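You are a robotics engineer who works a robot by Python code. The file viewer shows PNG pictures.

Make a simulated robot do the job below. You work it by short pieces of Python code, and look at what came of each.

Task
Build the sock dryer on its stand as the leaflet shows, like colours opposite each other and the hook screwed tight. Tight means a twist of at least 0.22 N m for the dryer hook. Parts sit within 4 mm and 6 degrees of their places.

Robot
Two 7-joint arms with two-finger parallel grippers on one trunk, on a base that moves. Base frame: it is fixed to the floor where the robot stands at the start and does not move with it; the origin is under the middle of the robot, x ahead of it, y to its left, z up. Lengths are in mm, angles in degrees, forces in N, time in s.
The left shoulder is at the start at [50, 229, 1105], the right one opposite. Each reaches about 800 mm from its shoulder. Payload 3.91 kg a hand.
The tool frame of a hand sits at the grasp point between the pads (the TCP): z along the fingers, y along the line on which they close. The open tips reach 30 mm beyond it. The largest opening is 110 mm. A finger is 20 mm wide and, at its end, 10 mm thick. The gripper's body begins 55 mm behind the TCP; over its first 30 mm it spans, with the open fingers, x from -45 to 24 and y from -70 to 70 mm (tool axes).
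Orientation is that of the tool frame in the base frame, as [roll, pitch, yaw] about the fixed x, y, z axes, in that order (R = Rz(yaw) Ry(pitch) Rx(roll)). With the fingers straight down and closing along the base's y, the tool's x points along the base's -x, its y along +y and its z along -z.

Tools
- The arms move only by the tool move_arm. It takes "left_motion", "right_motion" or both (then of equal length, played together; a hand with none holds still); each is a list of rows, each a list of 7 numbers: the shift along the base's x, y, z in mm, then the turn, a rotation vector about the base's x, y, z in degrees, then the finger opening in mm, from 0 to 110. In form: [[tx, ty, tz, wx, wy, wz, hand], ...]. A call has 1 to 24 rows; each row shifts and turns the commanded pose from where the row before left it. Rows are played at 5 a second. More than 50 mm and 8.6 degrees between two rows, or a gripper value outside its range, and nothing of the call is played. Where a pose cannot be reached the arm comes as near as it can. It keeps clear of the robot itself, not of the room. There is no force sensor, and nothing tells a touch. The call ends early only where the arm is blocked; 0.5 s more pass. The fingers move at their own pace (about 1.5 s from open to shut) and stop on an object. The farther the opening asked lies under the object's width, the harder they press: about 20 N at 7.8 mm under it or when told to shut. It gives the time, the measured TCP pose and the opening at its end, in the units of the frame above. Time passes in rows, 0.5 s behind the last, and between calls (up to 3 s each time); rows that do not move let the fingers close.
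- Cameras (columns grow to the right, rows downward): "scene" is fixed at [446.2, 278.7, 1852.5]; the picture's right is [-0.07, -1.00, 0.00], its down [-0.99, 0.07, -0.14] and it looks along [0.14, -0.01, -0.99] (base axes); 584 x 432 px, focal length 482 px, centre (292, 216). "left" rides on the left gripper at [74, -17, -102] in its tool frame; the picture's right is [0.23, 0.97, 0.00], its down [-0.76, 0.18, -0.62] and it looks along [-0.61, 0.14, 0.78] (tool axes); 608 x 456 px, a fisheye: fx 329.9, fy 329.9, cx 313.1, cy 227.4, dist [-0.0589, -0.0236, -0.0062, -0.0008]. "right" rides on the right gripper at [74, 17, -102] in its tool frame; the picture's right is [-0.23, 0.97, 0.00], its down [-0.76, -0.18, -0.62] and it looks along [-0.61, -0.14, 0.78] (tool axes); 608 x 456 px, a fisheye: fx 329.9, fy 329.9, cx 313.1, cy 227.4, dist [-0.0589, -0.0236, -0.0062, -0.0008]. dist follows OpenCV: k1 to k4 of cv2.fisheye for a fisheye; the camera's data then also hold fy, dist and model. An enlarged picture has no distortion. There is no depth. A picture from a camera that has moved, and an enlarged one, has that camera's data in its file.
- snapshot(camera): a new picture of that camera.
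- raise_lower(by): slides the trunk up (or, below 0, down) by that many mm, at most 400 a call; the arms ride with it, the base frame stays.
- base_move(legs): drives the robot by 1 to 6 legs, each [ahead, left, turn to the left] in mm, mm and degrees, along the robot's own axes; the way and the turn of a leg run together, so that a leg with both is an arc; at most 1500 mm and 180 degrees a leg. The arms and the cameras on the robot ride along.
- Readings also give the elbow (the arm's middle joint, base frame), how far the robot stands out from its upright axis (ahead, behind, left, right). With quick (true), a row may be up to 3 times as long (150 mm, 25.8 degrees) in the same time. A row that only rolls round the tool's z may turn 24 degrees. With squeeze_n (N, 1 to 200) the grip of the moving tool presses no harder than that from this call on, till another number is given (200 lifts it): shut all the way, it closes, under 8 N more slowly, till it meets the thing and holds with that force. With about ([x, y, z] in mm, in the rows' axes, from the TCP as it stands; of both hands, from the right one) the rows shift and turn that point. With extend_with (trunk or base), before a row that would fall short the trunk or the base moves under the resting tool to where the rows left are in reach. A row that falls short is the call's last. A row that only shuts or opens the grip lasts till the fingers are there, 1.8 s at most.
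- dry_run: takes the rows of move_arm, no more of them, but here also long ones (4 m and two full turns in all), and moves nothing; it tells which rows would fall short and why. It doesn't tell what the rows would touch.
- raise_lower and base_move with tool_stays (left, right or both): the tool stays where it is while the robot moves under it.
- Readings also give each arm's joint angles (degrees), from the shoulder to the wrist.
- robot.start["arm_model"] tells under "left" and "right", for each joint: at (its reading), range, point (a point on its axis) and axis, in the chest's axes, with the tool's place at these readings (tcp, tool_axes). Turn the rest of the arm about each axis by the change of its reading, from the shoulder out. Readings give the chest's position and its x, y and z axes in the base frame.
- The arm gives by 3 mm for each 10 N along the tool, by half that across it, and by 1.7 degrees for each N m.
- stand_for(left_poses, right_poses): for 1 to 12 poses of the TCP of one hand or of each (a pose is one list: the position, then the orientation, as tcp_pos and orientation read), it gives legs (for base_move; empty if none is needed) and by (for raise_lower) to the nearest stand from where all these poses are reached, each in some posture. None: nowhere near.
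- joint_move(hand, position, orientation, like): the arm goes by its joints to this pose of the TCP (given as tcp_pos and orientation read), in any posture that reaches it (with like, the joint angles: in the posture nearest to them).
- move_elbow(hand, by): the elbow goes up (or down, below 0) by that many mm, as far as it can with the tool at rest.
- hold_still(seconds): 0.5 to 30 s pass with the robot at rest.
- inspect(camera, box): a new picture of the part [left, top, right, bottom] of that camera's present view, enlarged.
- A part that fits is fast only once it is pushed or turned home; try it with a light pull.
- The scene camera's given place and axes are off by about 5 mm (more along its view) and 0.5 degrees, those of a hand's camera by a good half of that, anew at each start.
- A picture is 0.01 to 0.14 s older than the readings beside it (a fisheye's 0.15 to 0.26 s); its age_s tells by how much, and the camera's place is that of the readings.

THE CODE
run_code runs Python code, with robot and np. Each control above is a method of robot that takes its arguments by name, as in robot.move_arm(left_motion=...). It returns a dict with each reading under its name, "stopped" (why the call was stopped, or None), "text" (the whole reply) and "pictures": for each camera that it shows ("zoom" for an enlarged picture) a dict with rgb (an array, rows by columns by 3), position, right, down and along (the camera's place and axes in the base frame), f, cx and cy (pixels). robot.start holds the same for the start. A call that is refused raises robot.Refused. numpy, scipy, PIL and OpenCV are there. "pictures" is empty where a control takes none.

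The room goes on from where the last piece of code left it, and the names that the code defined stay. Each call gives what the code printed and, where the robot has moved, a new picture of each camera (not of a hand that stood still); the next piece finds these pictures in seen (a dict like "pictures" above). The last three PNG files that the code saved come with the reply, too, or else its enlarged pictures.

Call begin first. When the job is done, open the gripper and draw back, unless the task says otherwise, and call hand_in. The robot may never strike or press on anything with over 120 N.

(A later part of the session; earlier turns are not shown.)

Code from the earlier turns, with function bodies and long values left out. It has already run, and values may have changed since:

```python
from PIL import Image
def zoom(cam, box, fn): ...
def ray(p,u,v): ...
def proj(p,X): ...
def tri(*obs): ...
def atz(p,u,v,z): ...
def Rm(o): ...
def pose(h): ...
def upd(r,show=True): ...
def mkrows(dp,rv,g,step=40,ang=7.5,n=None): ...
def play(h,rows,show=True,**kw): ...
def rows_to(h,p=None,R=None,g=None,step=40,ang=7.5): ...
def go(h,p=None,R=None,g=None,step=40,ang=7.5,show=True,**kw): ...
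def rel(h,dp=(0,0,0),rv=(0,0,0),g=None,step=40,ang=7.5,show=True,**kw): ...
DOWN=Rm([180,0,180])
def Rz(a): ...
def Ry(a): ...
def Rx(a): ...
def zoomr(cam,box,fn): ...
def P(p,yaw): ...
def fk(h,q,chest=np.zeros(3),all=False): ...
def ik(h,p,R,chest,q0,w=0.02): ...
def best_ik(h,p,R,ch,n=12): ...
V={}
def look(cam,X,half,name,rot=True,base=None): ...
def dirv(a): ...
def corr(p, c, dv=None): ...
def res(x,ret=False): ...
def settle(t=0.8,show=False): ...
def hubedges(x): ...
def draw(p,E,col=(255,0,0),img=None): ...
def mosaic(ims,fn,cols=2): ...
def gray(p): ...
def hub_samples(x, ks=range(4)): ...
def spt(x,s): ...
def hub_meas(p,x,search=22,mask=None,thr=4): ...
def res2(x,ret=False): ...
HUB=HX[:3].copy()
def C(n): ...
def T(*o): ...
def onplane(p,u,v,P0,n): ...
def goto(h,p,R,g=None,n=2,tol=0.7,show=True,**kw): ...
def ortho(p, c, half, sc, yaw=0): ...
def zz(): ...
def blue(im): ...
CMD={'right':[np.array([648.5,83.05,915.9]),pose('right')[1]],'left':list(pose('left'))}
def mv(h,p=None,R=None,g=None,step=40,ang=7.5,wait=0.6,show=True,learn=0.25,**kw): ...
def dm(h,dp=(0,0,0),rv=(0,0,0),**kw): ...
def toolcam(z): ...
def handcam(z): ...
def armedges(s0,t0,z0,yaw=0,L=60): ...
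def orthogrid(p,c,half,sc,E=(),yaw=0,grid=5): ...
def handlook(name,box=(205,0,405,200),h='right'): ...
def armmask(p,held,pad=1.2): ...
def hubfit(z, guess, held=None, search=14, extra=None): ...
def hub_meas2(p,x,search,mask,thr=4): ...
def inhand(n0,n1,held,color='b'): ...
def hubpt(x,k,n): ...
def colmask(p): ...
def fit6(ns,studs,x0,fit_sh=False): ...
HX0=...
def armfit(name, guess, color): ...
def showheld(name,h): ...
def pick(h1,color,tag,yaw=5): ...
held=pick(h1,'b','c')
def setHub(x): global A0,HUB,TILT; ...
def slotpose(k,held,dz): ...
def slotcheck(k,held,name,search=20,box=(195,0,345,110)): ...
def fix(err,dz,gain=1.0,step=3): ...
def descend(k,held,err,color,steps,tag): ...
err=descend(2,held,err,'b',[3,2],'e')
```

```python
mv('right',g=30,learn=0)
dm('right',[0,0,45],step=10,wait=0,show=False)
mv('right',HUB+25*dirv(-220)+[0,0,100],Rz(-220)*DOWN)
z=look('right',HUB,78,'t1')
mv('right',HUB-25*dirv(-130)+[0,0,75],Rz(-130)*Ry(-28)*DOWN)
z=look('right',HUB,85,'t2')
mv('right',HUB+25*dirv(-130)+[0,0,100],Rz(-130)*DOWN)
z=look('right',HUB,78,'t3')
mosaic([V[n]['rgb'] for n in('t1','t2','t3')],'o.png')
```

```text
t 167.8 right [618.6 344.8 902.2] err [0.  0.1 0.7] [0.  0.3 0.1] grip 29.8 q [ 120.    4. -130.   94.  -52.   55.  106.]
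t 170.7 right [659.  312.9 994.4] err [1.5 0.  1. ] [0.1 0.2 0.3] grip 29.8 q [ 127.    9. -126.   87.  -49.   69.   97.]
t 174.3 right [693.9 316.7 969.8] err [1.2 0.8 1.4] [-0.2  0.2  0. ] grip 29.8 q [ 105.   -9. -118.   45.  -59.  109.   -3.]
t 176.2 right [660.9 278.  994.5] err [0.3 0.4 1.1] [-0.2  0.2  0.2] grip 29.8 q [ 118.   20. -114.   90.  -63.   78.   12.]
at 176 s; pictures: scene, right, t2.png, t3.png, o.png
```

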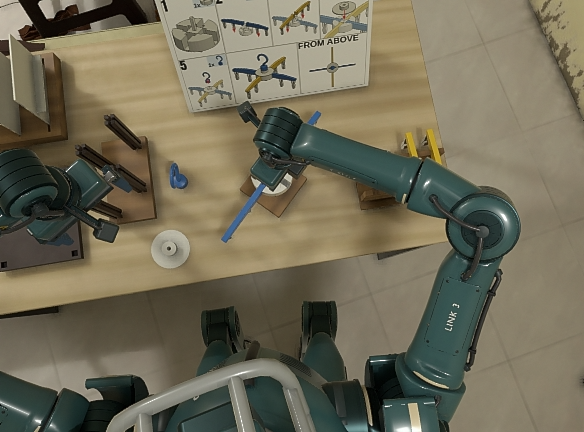

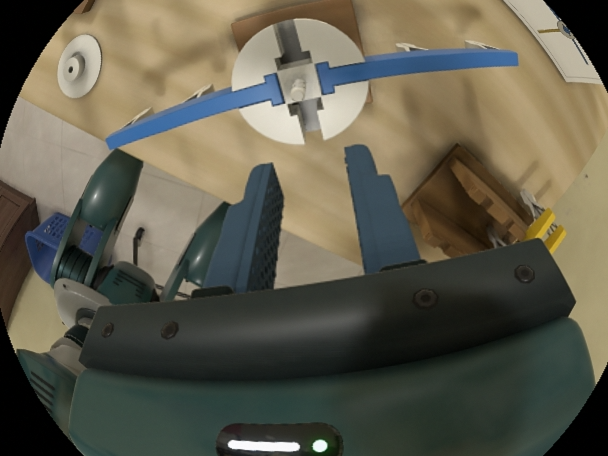

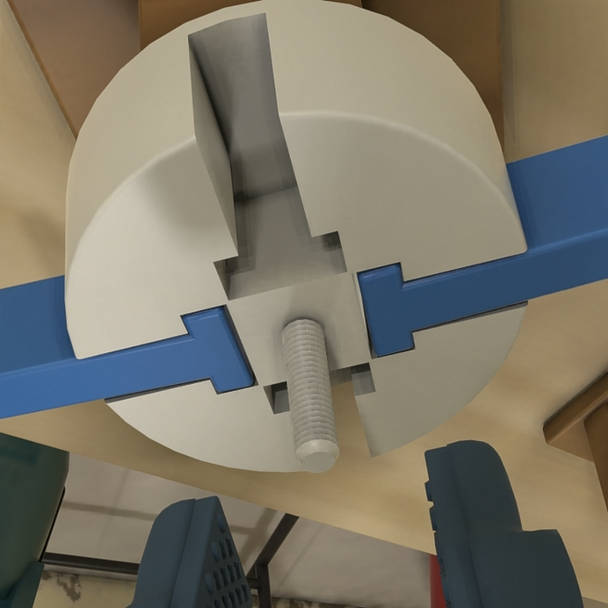

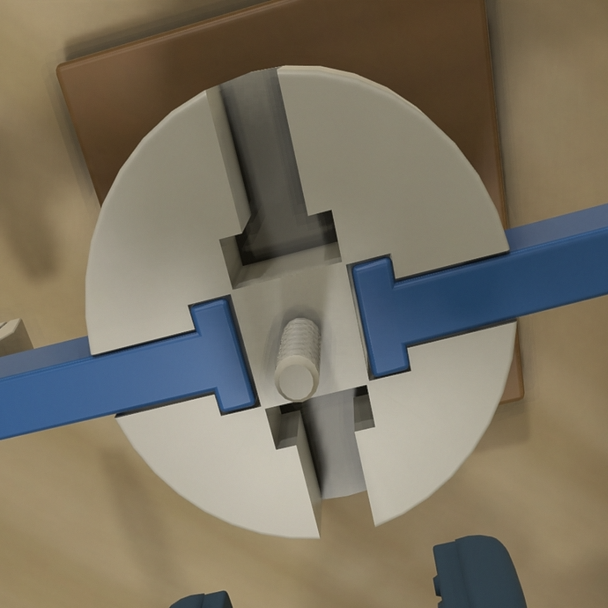

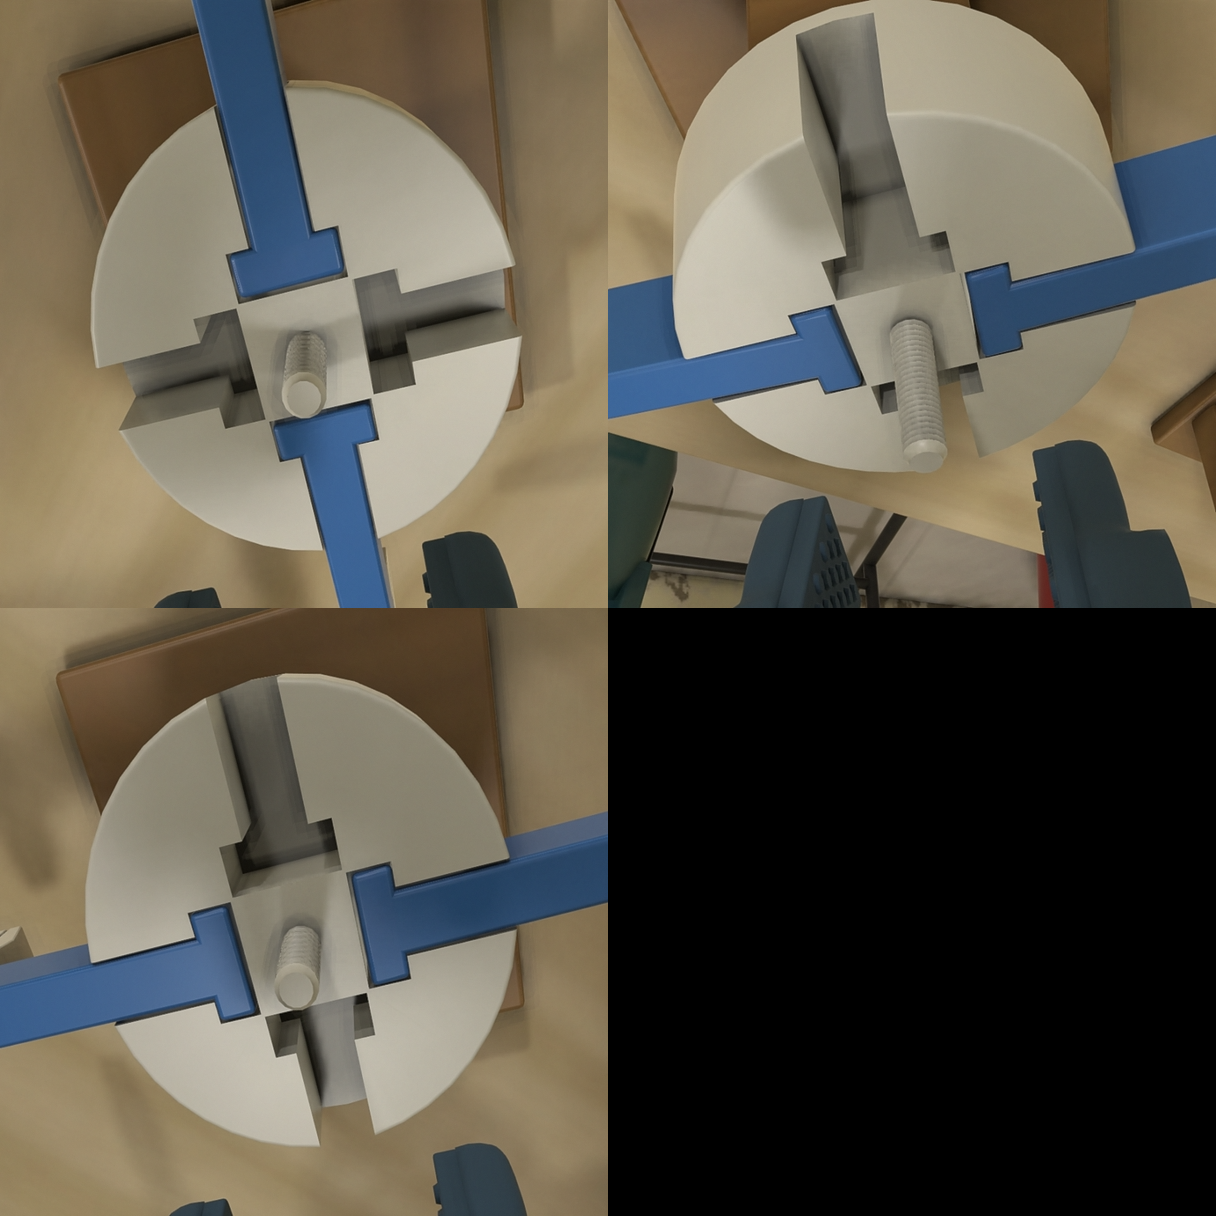

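```python
st={'t1':(302,399),'t2':(318,462),'t3':(295,383)}
HX2=fit6(['t1','t2','t3'],st,HX0); HX2=fit6(['t1','t2','t3'],st,HX2); setHub(HX2)
Y1=np.array([595.3,-12.6,873.6])
mv('right',[660,150,1010],Rz(-60)*DOWN,wait=0,show=False)
mv('right',Y1+62*dirv(5)+[0,0,110],Rz(5)*DOWN,wait=0,show=False)
mv('right',Y1+62*dirv(5)+[0,0,38],step=20)
handlook('c1'); h1=armfit('c1',[-63,0,-38],'y'); print(h1)
Image.fromarray(showheld('c1',h1)).save('o.png')
```

```text
[ 6.7570e+02  2.9891e+02  8.9181e+02 -3.9930e+01 -2.0000e-02 -1.1000e-01
  3.0040e+01] {'t1': 87, 't2': 55, 't3': 67} 0.15
[ 6.7570e+02  2.9893e+02  8.9180e+02 -3.9920e+01 -6.0000e-02 -1.4000e-01
  3.0040e+01] {'t1': 87, 't2': 55, 't3': 70} 0.13
t 182.8 right [657.1  -9.3 912.8] err [ 0.  -2.1  1.2] [-0.1  0.1  0. ] grip 29.8 q [ 105.   63. -110.   97.  -84.   82. -152.]
[-63.7   1.6 -38. ]
at 183 s; pictures: scene, right, o.png
```

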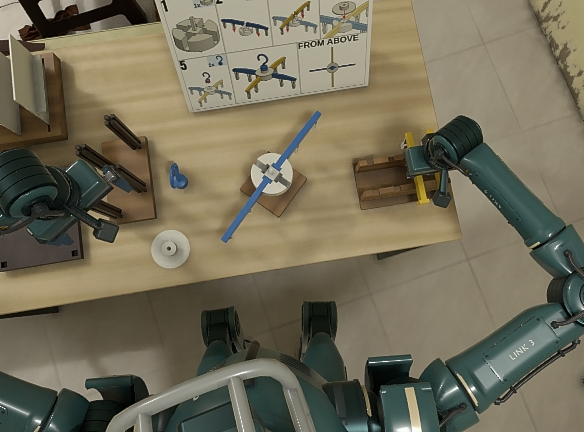

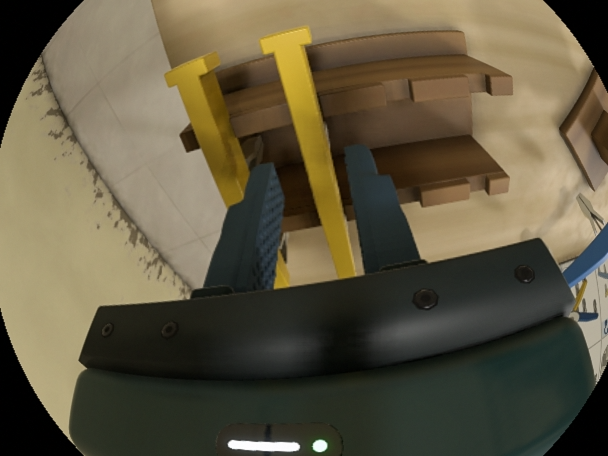

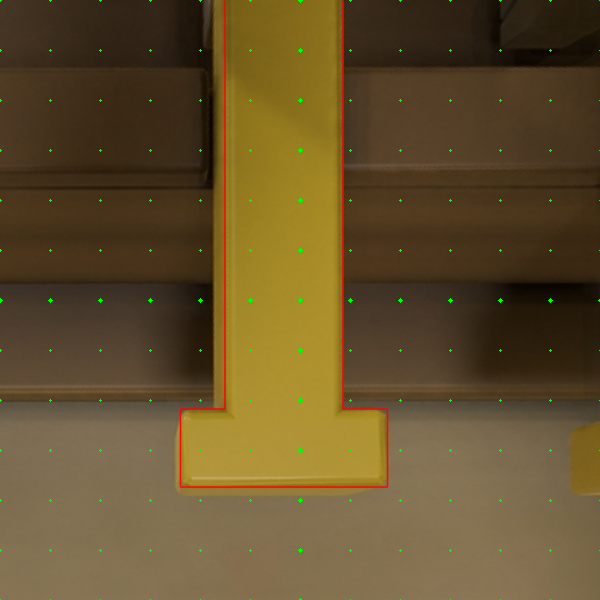

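```python
held=pick(h1,'y','c')
p,R=slotpose(1,held,110); p2,_=slotpose(1,held,0)
rows=mkrows(p-CMD['right'][0],(R*CMD['right'][1].inv()).as_rotvec(degrees=True),0)+mkrows(p2-p,np.zeros(3),0)
print(p,robot.dry_run(right_motion=rows)['text'])
```

```text
t 185.2 right [656.5  -6.4 881.4] err [-0.3 -1.   0.2] [-0.1  0.1  0. ] grip 29.8 q [ 102.   62. -112.   97.  -86.   78. -152.]
before closing [-63.2  -1.3  -7.8]
t 187.1 right [656.5  -6.4 881.5] err [-0.3 -1.   0.3] [-0.1  0.1  0. ] grip 11.0 q [ 102.   62. -112.   97.  -86.   78. -152.]
closed [-63.2  -0.4  -7.8]
t 191.0 right [ 656.6   -4.7 1007.1] err [-0.2  0.7  0.9] [-0.1  0.1  0. ] grip 11.0 q [ 114.   61. -106.   95.  -78.   94. -153.]
lifted [-63.3  -0.2  -7.8]
[ 723.40279263  356.69439193 1009.88814973] every row is in reach
at 191 s; pictures: scene, right, o.png
```

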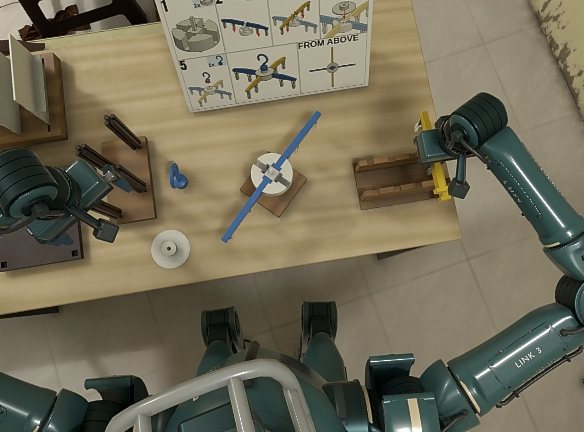

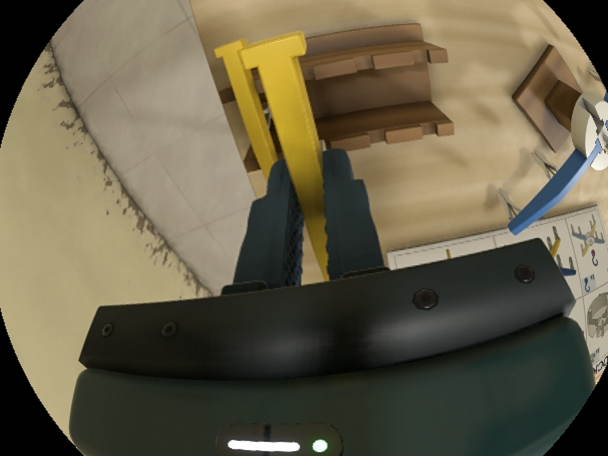

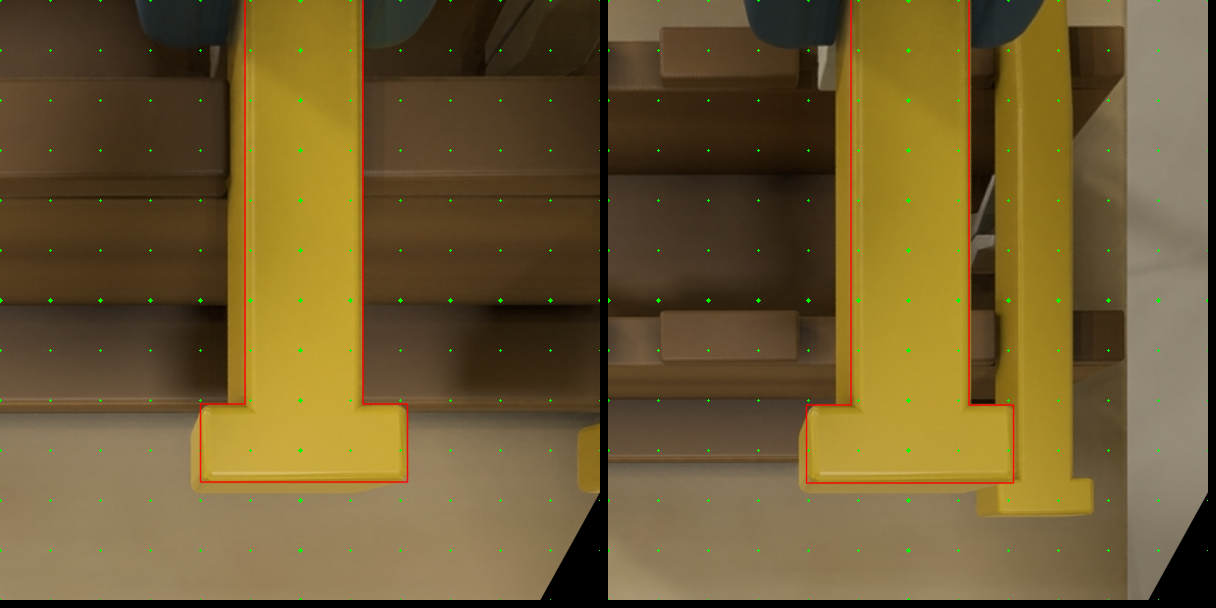

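```python
held=np.array([-63.25,-0.45,-7.8])
mv('right',[690,170,1030],Rz(15)*DOWN,step=25,wait=0,show=False)
p,R=slotpose(1,held,120); mv('right',p,R,step=25,ang=6)
p,R=slotpose(1,held,34); mv('right',p,R,step=15)
err=slotcheck(1,held,'s1'); print(armfit('s1',held,'y'))
```

```text
t 195.8 right [ 722.1  355.2 1020.6] err [-1.  -1.6  0.7] [-0.1 -0.3 -0.2] grip 11.0 q [  98.    3.  -82.   60.  -88.  101. -172.]
t 198.0 right [723.5 355.6 934.7] err [-0.  -1.3  0.8] [-0.2  0.2 -0.2] grip 11.0 q [  89.    4.  -85.   63.  -93.   94. -171.]
slot minus head: s,t,z,yaw [ -0.1    0.28 -34.09   0.24] n 50 res 0.29 guess z -34.3
[-63.15  -0.35  -7.8 ]
at 198 s; pictures: scene, right, o.png
```

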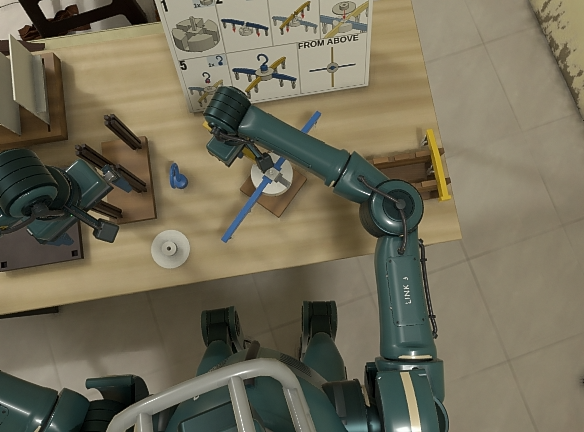

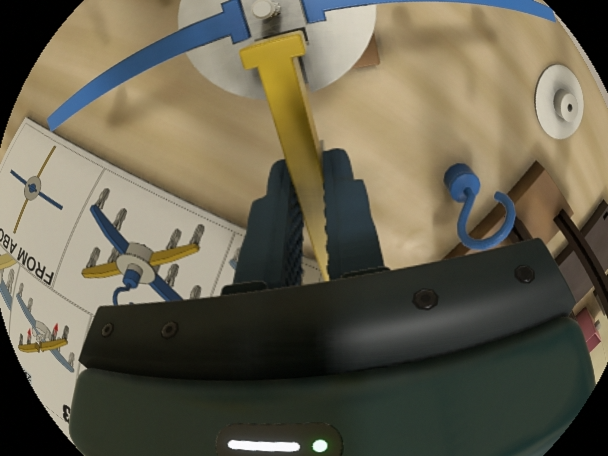

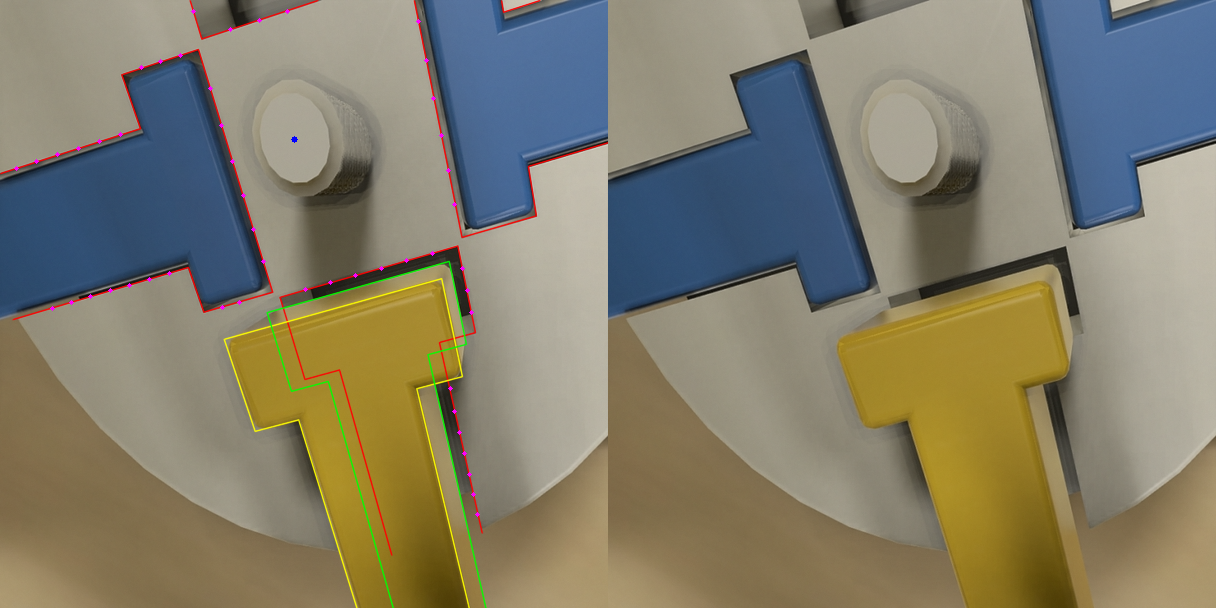

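```python
fix(err,-6,gain=.5); err=slotcheck(1,held,'s2')
fix(err,err[2]+25,gain=.5); err=slotcheck(1,held,'s3')
```

```text
t 199.5 right [723.6 356.1 928.5] err [ 0.2 -0.6  0.4] [-0.2  0.2 -0.1] grip 11.0 q [  89.    4.  -85.   63.  -93.   94. -171.]
slot minus head: s,t,z,yaw [ -0.29   0.24 -28.01   0.21] n 46 res 0.32 guess z -28.3
t 200.8 right [724.5 356.1 925. ] err [ 1.3 -0.5 -0.1] [-0.2  0.2 -0.1] grip 11.0 q [  89.    4.  -85.   63.  -93.   94. -171.]
slot minus head: s,t,z,yaw [ -0.36   0.29 -24.78   0.23] n 45 res 0.34 guess z -25.3
at 201 s; pictures: scene, right, o.png
```

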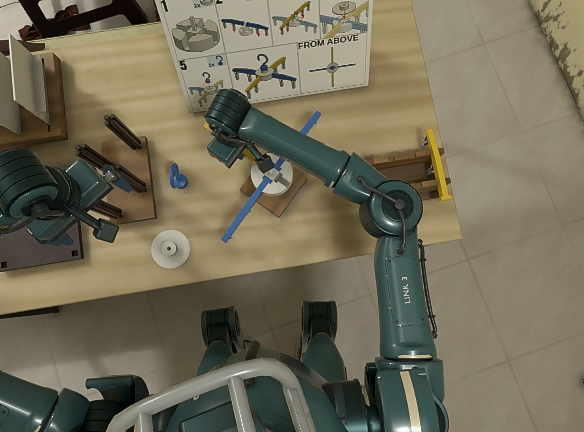

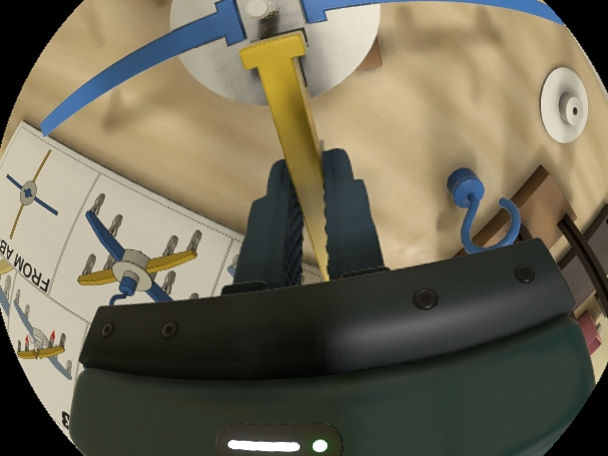

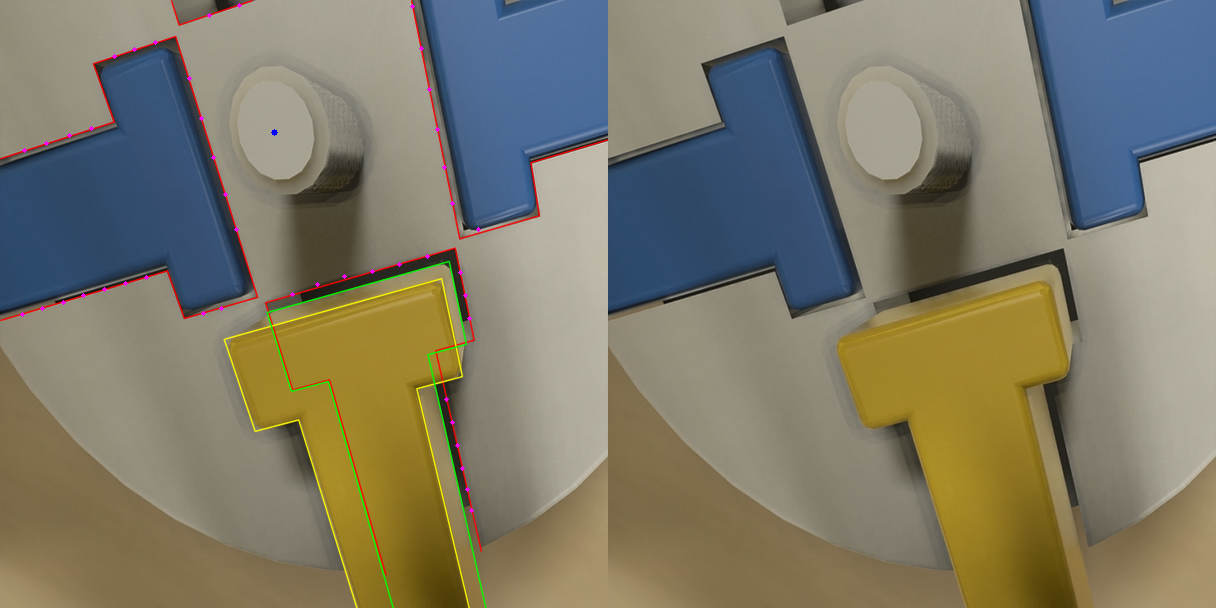

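```python
err=descend(1,held,err,'y',[4.5,4,7,7],'d')
```

```text
t 202.7 right [723.5 356.9 921.7] err [0.4 0.3 1.1] [-0.2  0.2 -0.1] grip 11.0 q [  88.    4.  -86.   63.  -94.   93. -171.]
slot minus head: s,t,z,yaw [ -0.25  -0.57 -20.12   0.24] n 28 res 0.4 guess z -20.8
 held [-63.15  -0.35  -7.8 ]
t 204.1 right [722.9 358.  916.8] err [-0.3  1.6  0.2] [-0.2  0.2 -0.1] grip 11.0 q [  88.    4.  -86.   63.  -94.   93. -171.]
slot minus head: s,t,z,yaw [ -0.11  -0.56 -16.29   0.21] n 28 res 0.44 guess z -16.8
 held [-63.15  -0.35  -7.8 ]
t 206.0 right [724.3 356.5 909.6] err [1.  0.2 0. ] [-0.2  0.2 -0.1] grip 11.0 q [  87.    4.  -86.   63.  -94.   92. -171.]
slot minus head: s,t,z,yaw [-0.09 -0.47 -8.98  0.22] n 24 res 0.42 guess z -9.8
 held [-63.25  -0.35  -7.8 ]
t 207.8 right [723.9 357.1 903.7] err [0.5 0.9 1.1] [-0.2  0.2 -0.1] grip 11.0 q [  87.    4.  -86.   63.  -94.   92. -171.]
slot minus head: s,t,z,yaw [-0.18 -0.16 -2.15  0.11] n 22 res 0.39 guess z -2.8
 held [-63.15  -0.35  -7.8 ]
at 208 s; pictures: scene, right, o.png
```

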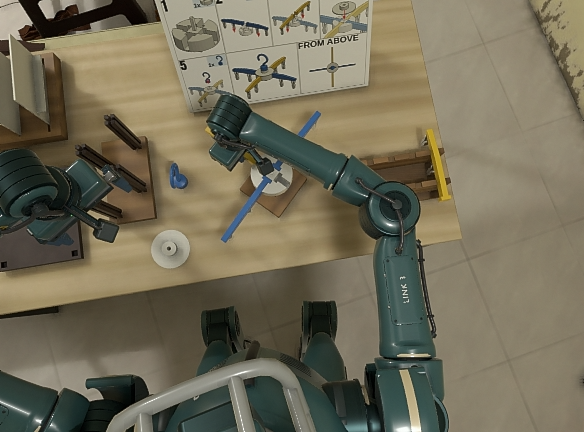

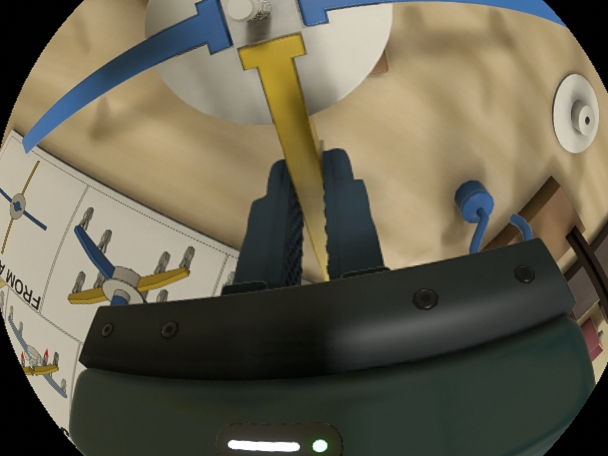

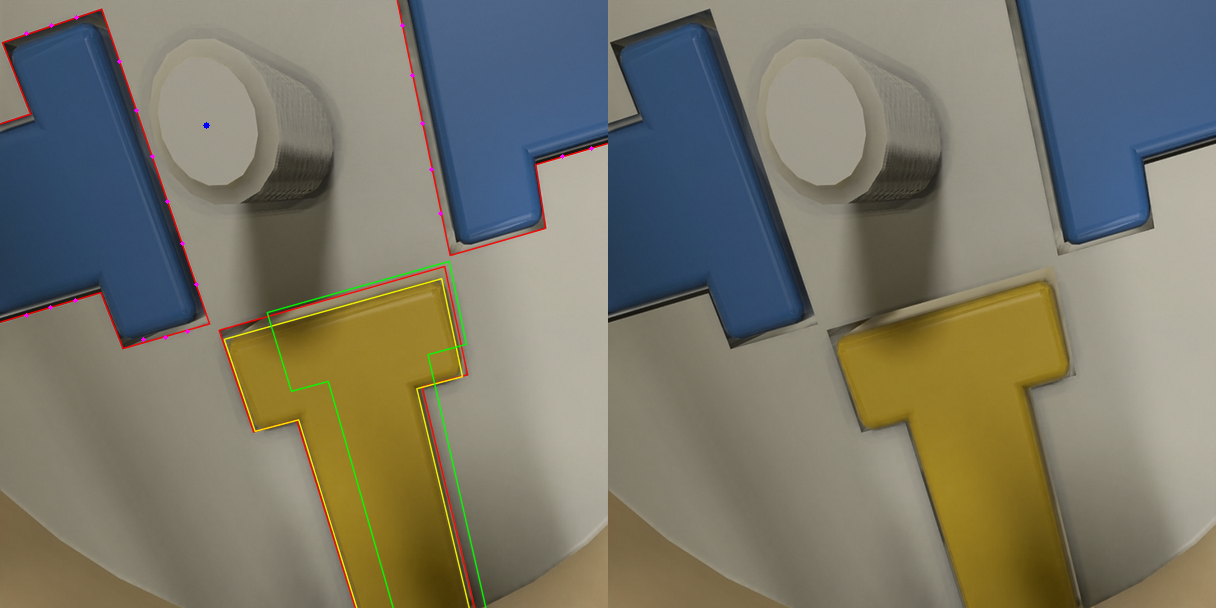

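```python
err=descend(1,held,err,'y',[3,2],'e')
```

```text
t 209.4 right [724.2 358.4 900.1] err [0.8 2.3 0.5] [-0.2  0.2 -0. ] grip 11.0 q [  86.    4.  -87.   63.  -95.   91. -172.]
slot minus head: s,t,z,yaw [-0.25 -0.26  0.23  0.05] n 33 res 0.44 guess z 0.2
 held [-63.15  -0.35  -7.8 ]
t 210.4 right [724.2 358.4 900. ] err [0.7 2.4 2.4] [-0.2  0.2 -0. ] grip 11.0 q [  86.    4.  -87.   62.  -95.   92. -172.]
slot minus head: s,t,z,yaw [-0.23 -0.45  0.27  0.07] n 32 res 0.42 guess z 2.2
 held [-63.15  -0.35  -7.8 ]
stop: no free descent
at 210 s; pictures: scene, o.png
```

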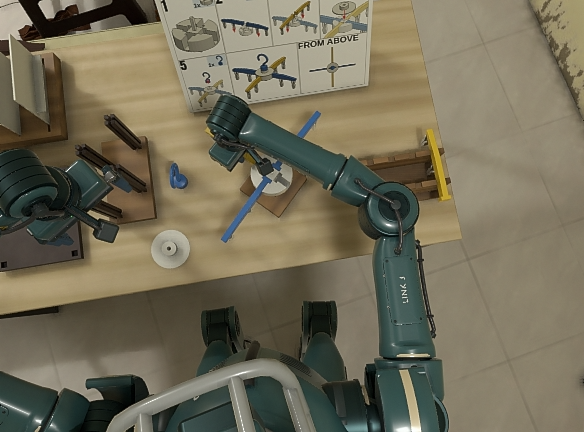

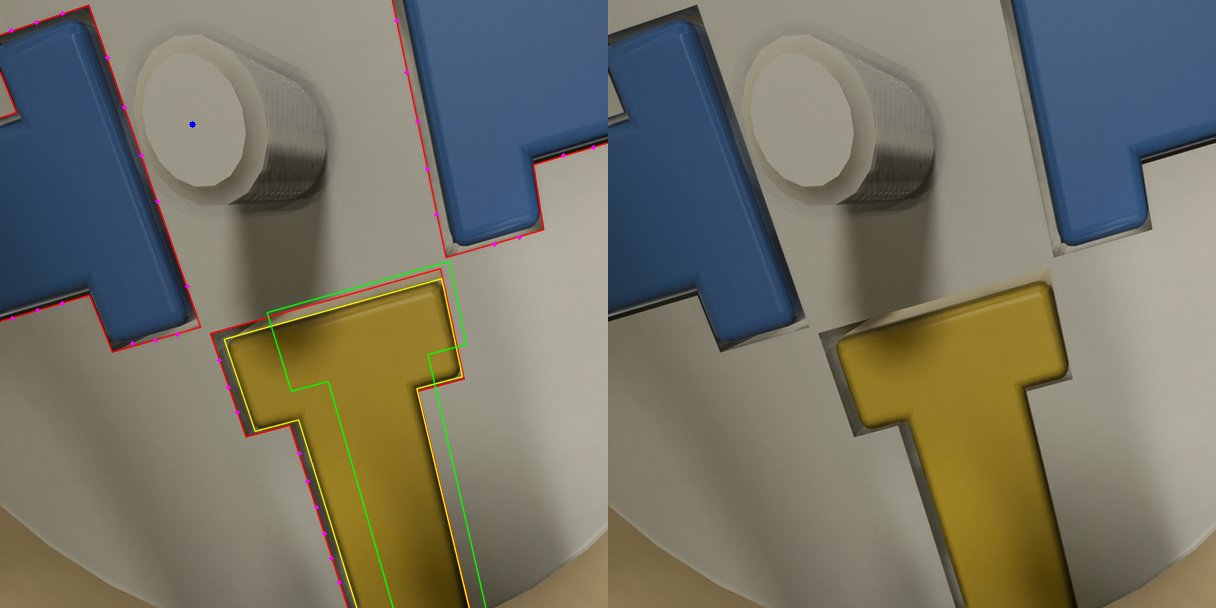

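```python
dm('right',[0,0,1.5],learn=0,wait=0,show=False)
mv('right',g=30,learn=0)
dm('right',[0,0,50],step=10,wait=0,show=False)
mv('right',HUB+25*dirv(40)+[0,0,100],Rz(40)*DOWN)
z=look('right',HUB,78,'t1')
mv('right',HUB-25*dirv(-40)+[0,0,80],Rz(-40)*Ry(-25)*DOWN)
z=look('right',HUB,85,'t2')
mv('right',HUB+25*dirv(-130)+[0,0,100],Rz(-130)*DOWN)
z=look('right',HUB,78,'t3')
mosaic([V[n]['rgb'] for n in('t1','t2','t3')],'o.png')
```

```text
t 212.2 right [725.2 356.5 900.3] err [1.7 0.5 1.2] [ 0.2  0.4 -0.1] grip 30.2 q [  86.    4.  -86.   63.  -94.   91. -172.]
t 215.1 right [693.7 315.1 991.2] err [-1.1  0.1 -0.6] [-0.1  0.2 -0.1] grip 30.2 q [  94.   14.  -81.   77.  -88.  100. -156.]
t 218.4 right [658.3 315.  970.8] err [ 1.8  0.  -1. ] [ 0.1 -0.1  0.1] grip 30.2 q [ 100.   12.  -94.   96. -101.  100.  -58.]
t 222.1 right [659.9 280.  992.3] err [0.3 0.2 0.5] [-0.1 -0.1  0.2] grip 30.2 q [ 98.  23. -87.  91. -83.  96.  18.]
at 222 s; pictures: scene, right, t2.png, t3.png, o.png
```

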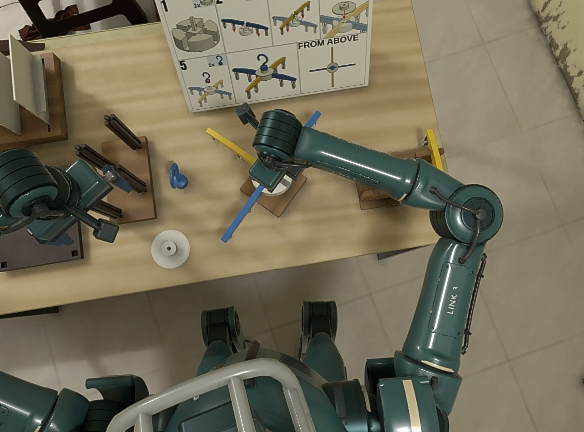

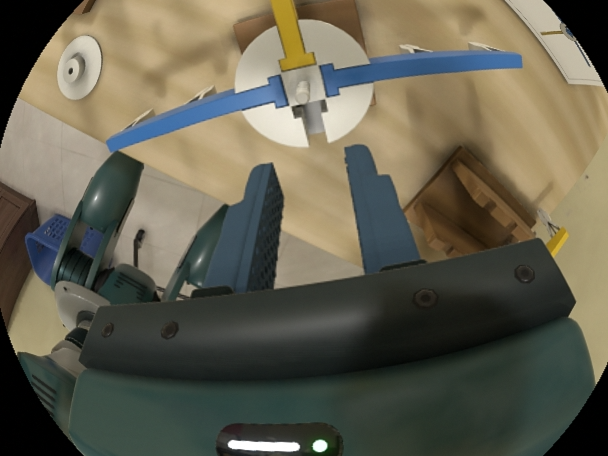

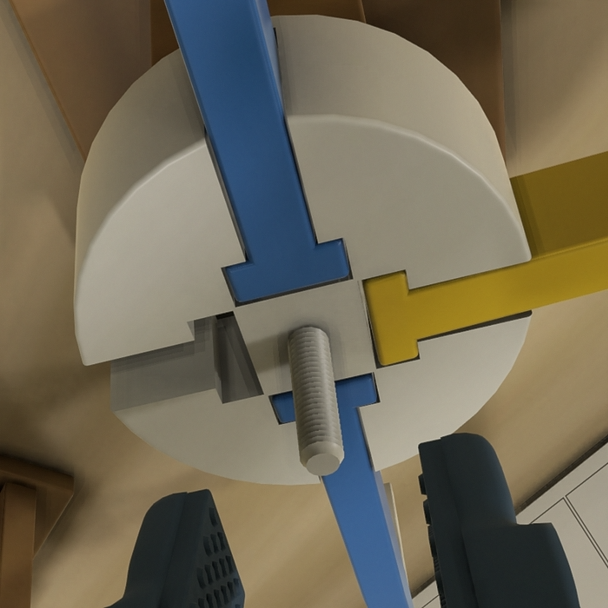

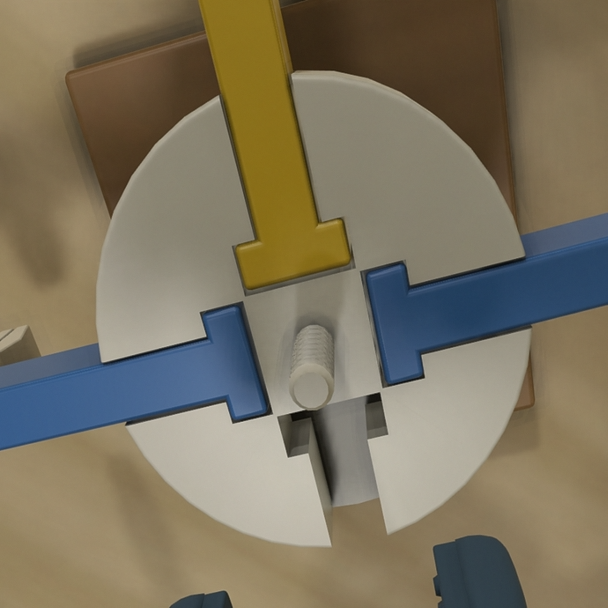

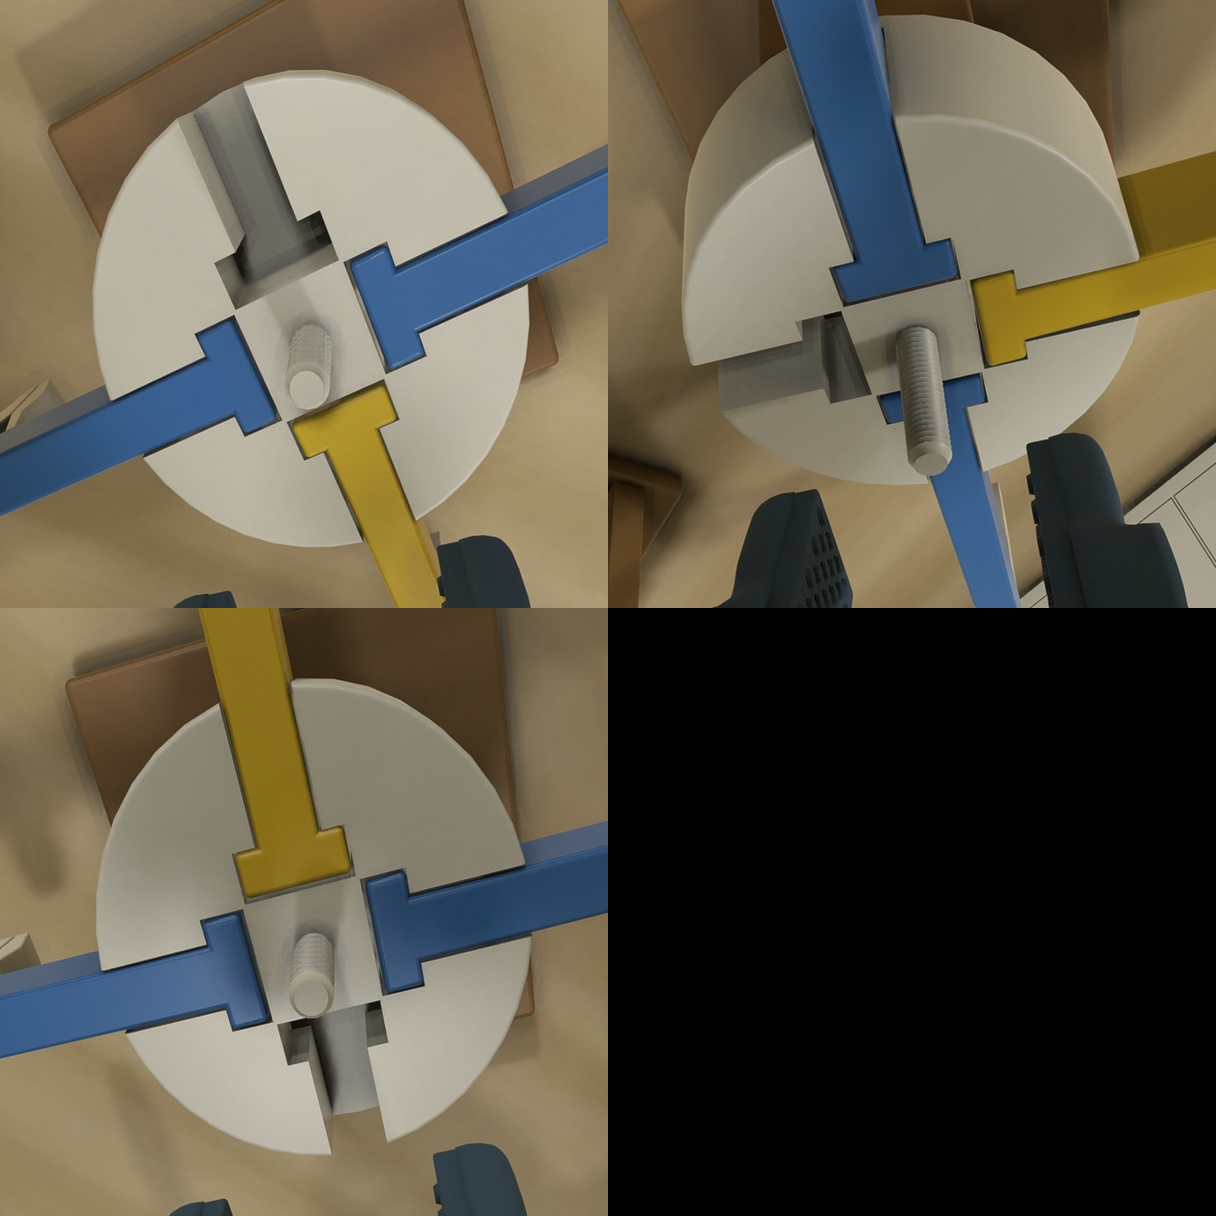

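```python
np.set_printoptions(suppress=True)
st={'t1':(306,388),'t2':(322,464),'t3':(311,390)}
HX3=fit6(['t1','t2','t3'],st,HX2); HX3=fit6(['t1','t2','t3'],st,HX3); setHub(HX3)
Y2=np.array([599.0,-57.2,873.6])
mv('right',[660,130,1010],Rz(-60)*DOWN,wait=0,show=False)
mv('right',Y2+62*dirv(5)+[0,0,110],Rz(5)*DOWN,wait=0,show=False)
mv('right',Y2+62*dirv(5)+[0,0,38],step=20)
handlook('c1'); h1=armfit('c1',[-63,0,-38],'y'); print(h1)
Image.fromarray(showheld('c1',h1)).save('o.png')
```

```text
[675.75 298.22 892.13 -39.82   0.03   0.02  30.03] {'t1': 55, 't2': 57, 't3': 67} 0.2
[675.73 298.22 892.07 -39.79   0.05  -0.    30.02] {'t1': 54, 't2': 55, 't3': 76} 0.16
t 228.6 right [659.3 -51.1 911.2] err [-1.5  0.7 -0.4] [ 0.1  0.1 -0. ] grip 30.2 q [  84.   66.  -84.   92.  -92.   91. -160.]
[-62.6  -2.4 -38. ]
at 229 s; pictures: scene, right, o.png
```

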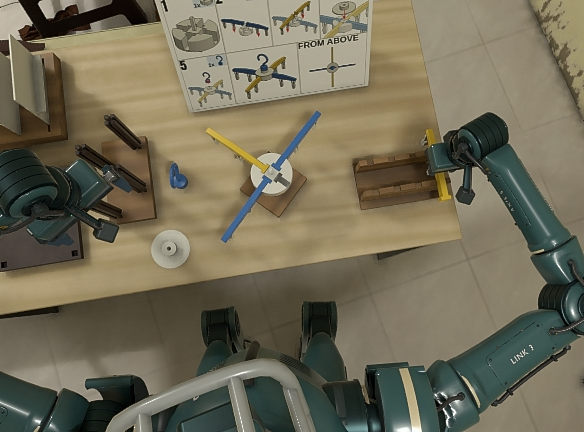

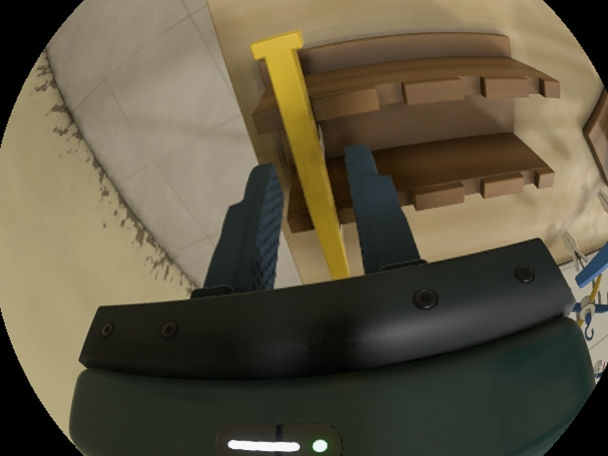

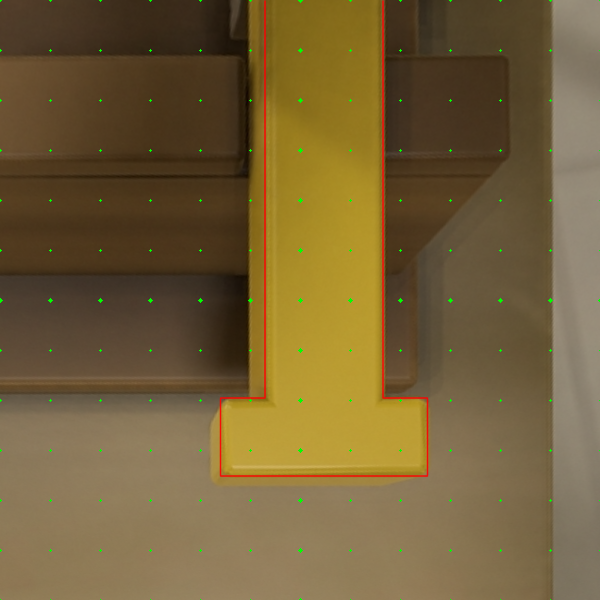

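```python
held=pick(h1,'y','c')
assert abs(held[0]+63.5)<1.6 and abs(held[1]+.5)<.6
mv('right',[640,120,1020],Rz(-60)*DOWN,step=25,ang=6,wait=0,show=False)
p,R=slotpose(3,held,110); mv('right',p,R,step=25,ang=6)
p,R=slotpose(3,held,34); mv('right',p,R,step=15)
err=slotcheck(3,held,'s1'); print(armfit('s1',held,'y'))
```

```text
t 230.8 right [662.5 -53.5 882.4] err [ 1.  -0.3  1.2] [ 0.1  0.1 -0. ] grip 30.2 q [  82.   66.  -86.   91.  -93.   87. -160.]
before closing [-64.2   0.3  -7.8]
t 231.8 right [662.5 -52.3 882.5] err [ 1.  -0.1  1.3] [ 0.1  0.1 -0. ] grip 30.2 q [  82.   66.  -86.   91.  -93.   87. -160.]
t 233.8 right [662.6 -52.  882.3] err [1.1 0.2 1.1] [ 0.1  0.1 -0. ] grip 10.8 q [  82.   66.  -86.   91.  -93.   87. -160.]
closed [-64.   -0.2  -7.8]
t 237.8 right [ 660.2  -52.8 1007. ] err [-1.3 -0.6  0.8] [ 0.1  0.1 -0. ] grip 10.8 q [  94.   65.  -79.   90.  -88.  104. -160.]
lifted [-64.   -0.3  -7.8]
t 243.7 right [ 626.8  238.9 1010.3] err [-0.2 -0.3  0.7] [-0.  -0.  -0.3] grip 10.8 q [ 99.  32. -85. 102. -81.  98.  20.]
t 245.9 right [627.6 241.  933.4] err [ 0.4  1.6 -0.2] [-0.  -0.  -0.3] grip 10.8 q [ 91.  33. -89. 104. -89.  91.  21.]
slot minus head: s,t,z,yaw [  0.54  -1.41 -32.5    0.01] n 31 res 0.32 guess z -33.9
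[-64.   -0.3  -7.8]
at 246 s; pictures: scene, right, o.png
```

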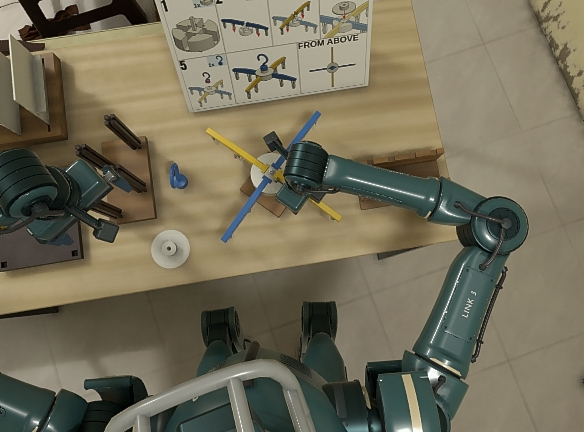

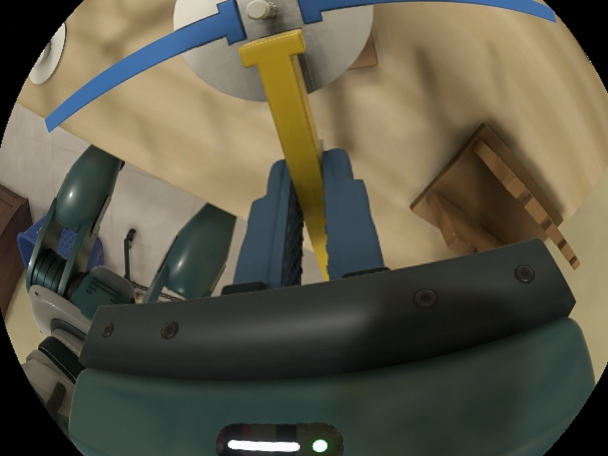

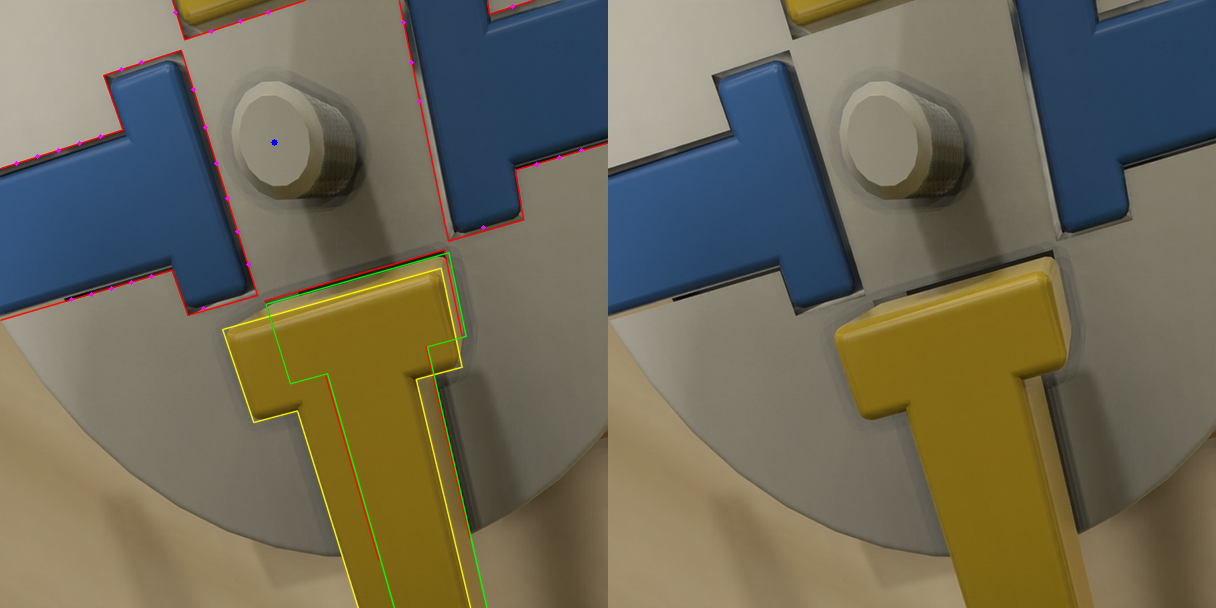

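```python
held=np.array([-64,-.4,-8.0])
fix(err,-4); err=slotcheck(3,held,'s2')
fix(err,err[2]+25.3,gain=.7); err=slotcheck(3,held,'s3')
```

```text
t 247.2 right [626.5 241.1 929.1] err [ 0.6  0.8 -0.4] [-0.  -0.  -0.2] grip 10.8 q [ 91.  33. -90. 104. -89.  91.  21.]
slot minus head: s,t,z,yaw [  0.54   0.63 -28.5    0.01] n 38 res 0.3 guess z -29.7
t 248.5 right [624.3 241.4 925.3] err [-1.7  1.6 -1. ] [-0.  -0.  -0.2] grip 10.8 q [ 90.  33. -90. 105. -89.  90.  22.]
slot minus head: s,t,z,yaw [ -0.78   0.84 -25.86   0.08] n 40 res 0.27 guess z -26.5
at 249 s; pictures: scene, right, o.png
```

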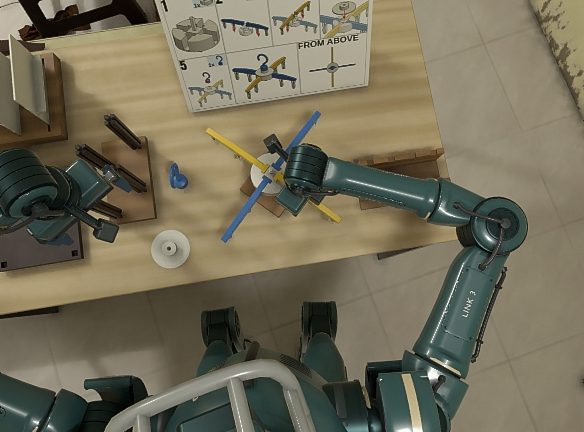

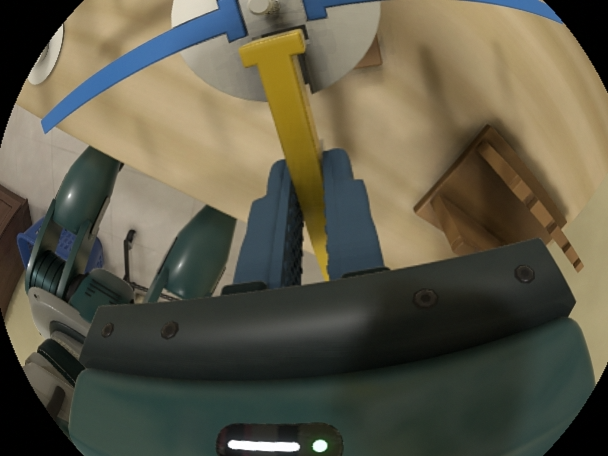

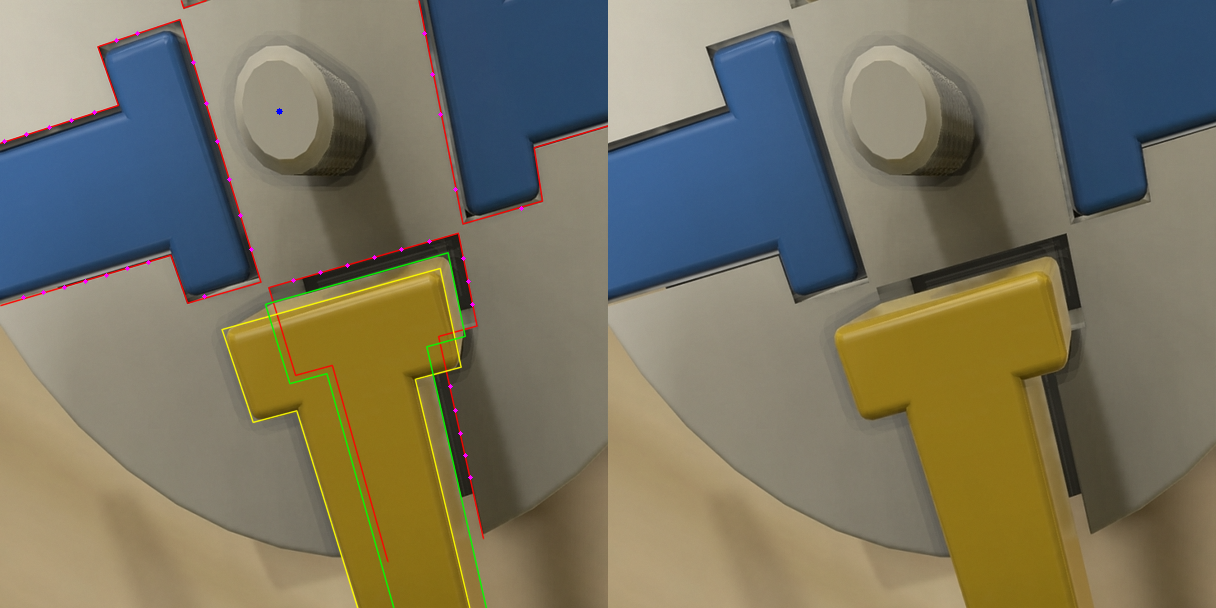

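```python
dm('right',[1,0,0],learn=0); err=slotcheck(3,held,'s3')
```

```text
t 249.7 right [626.4 240.5 926. ] err [-0.6  0.7 -0.3] [-0.  -0.  -0.2] grip 10.8 q [ 90.  33. -90. 104. -89.  90.  21.]
slot minus head: s,t,z,yaw [  0.07  -0.55 -25.86  -0.01] n 27 res 0.29 guess z -26.5
at 250 s; pictures: scene, o.png
```

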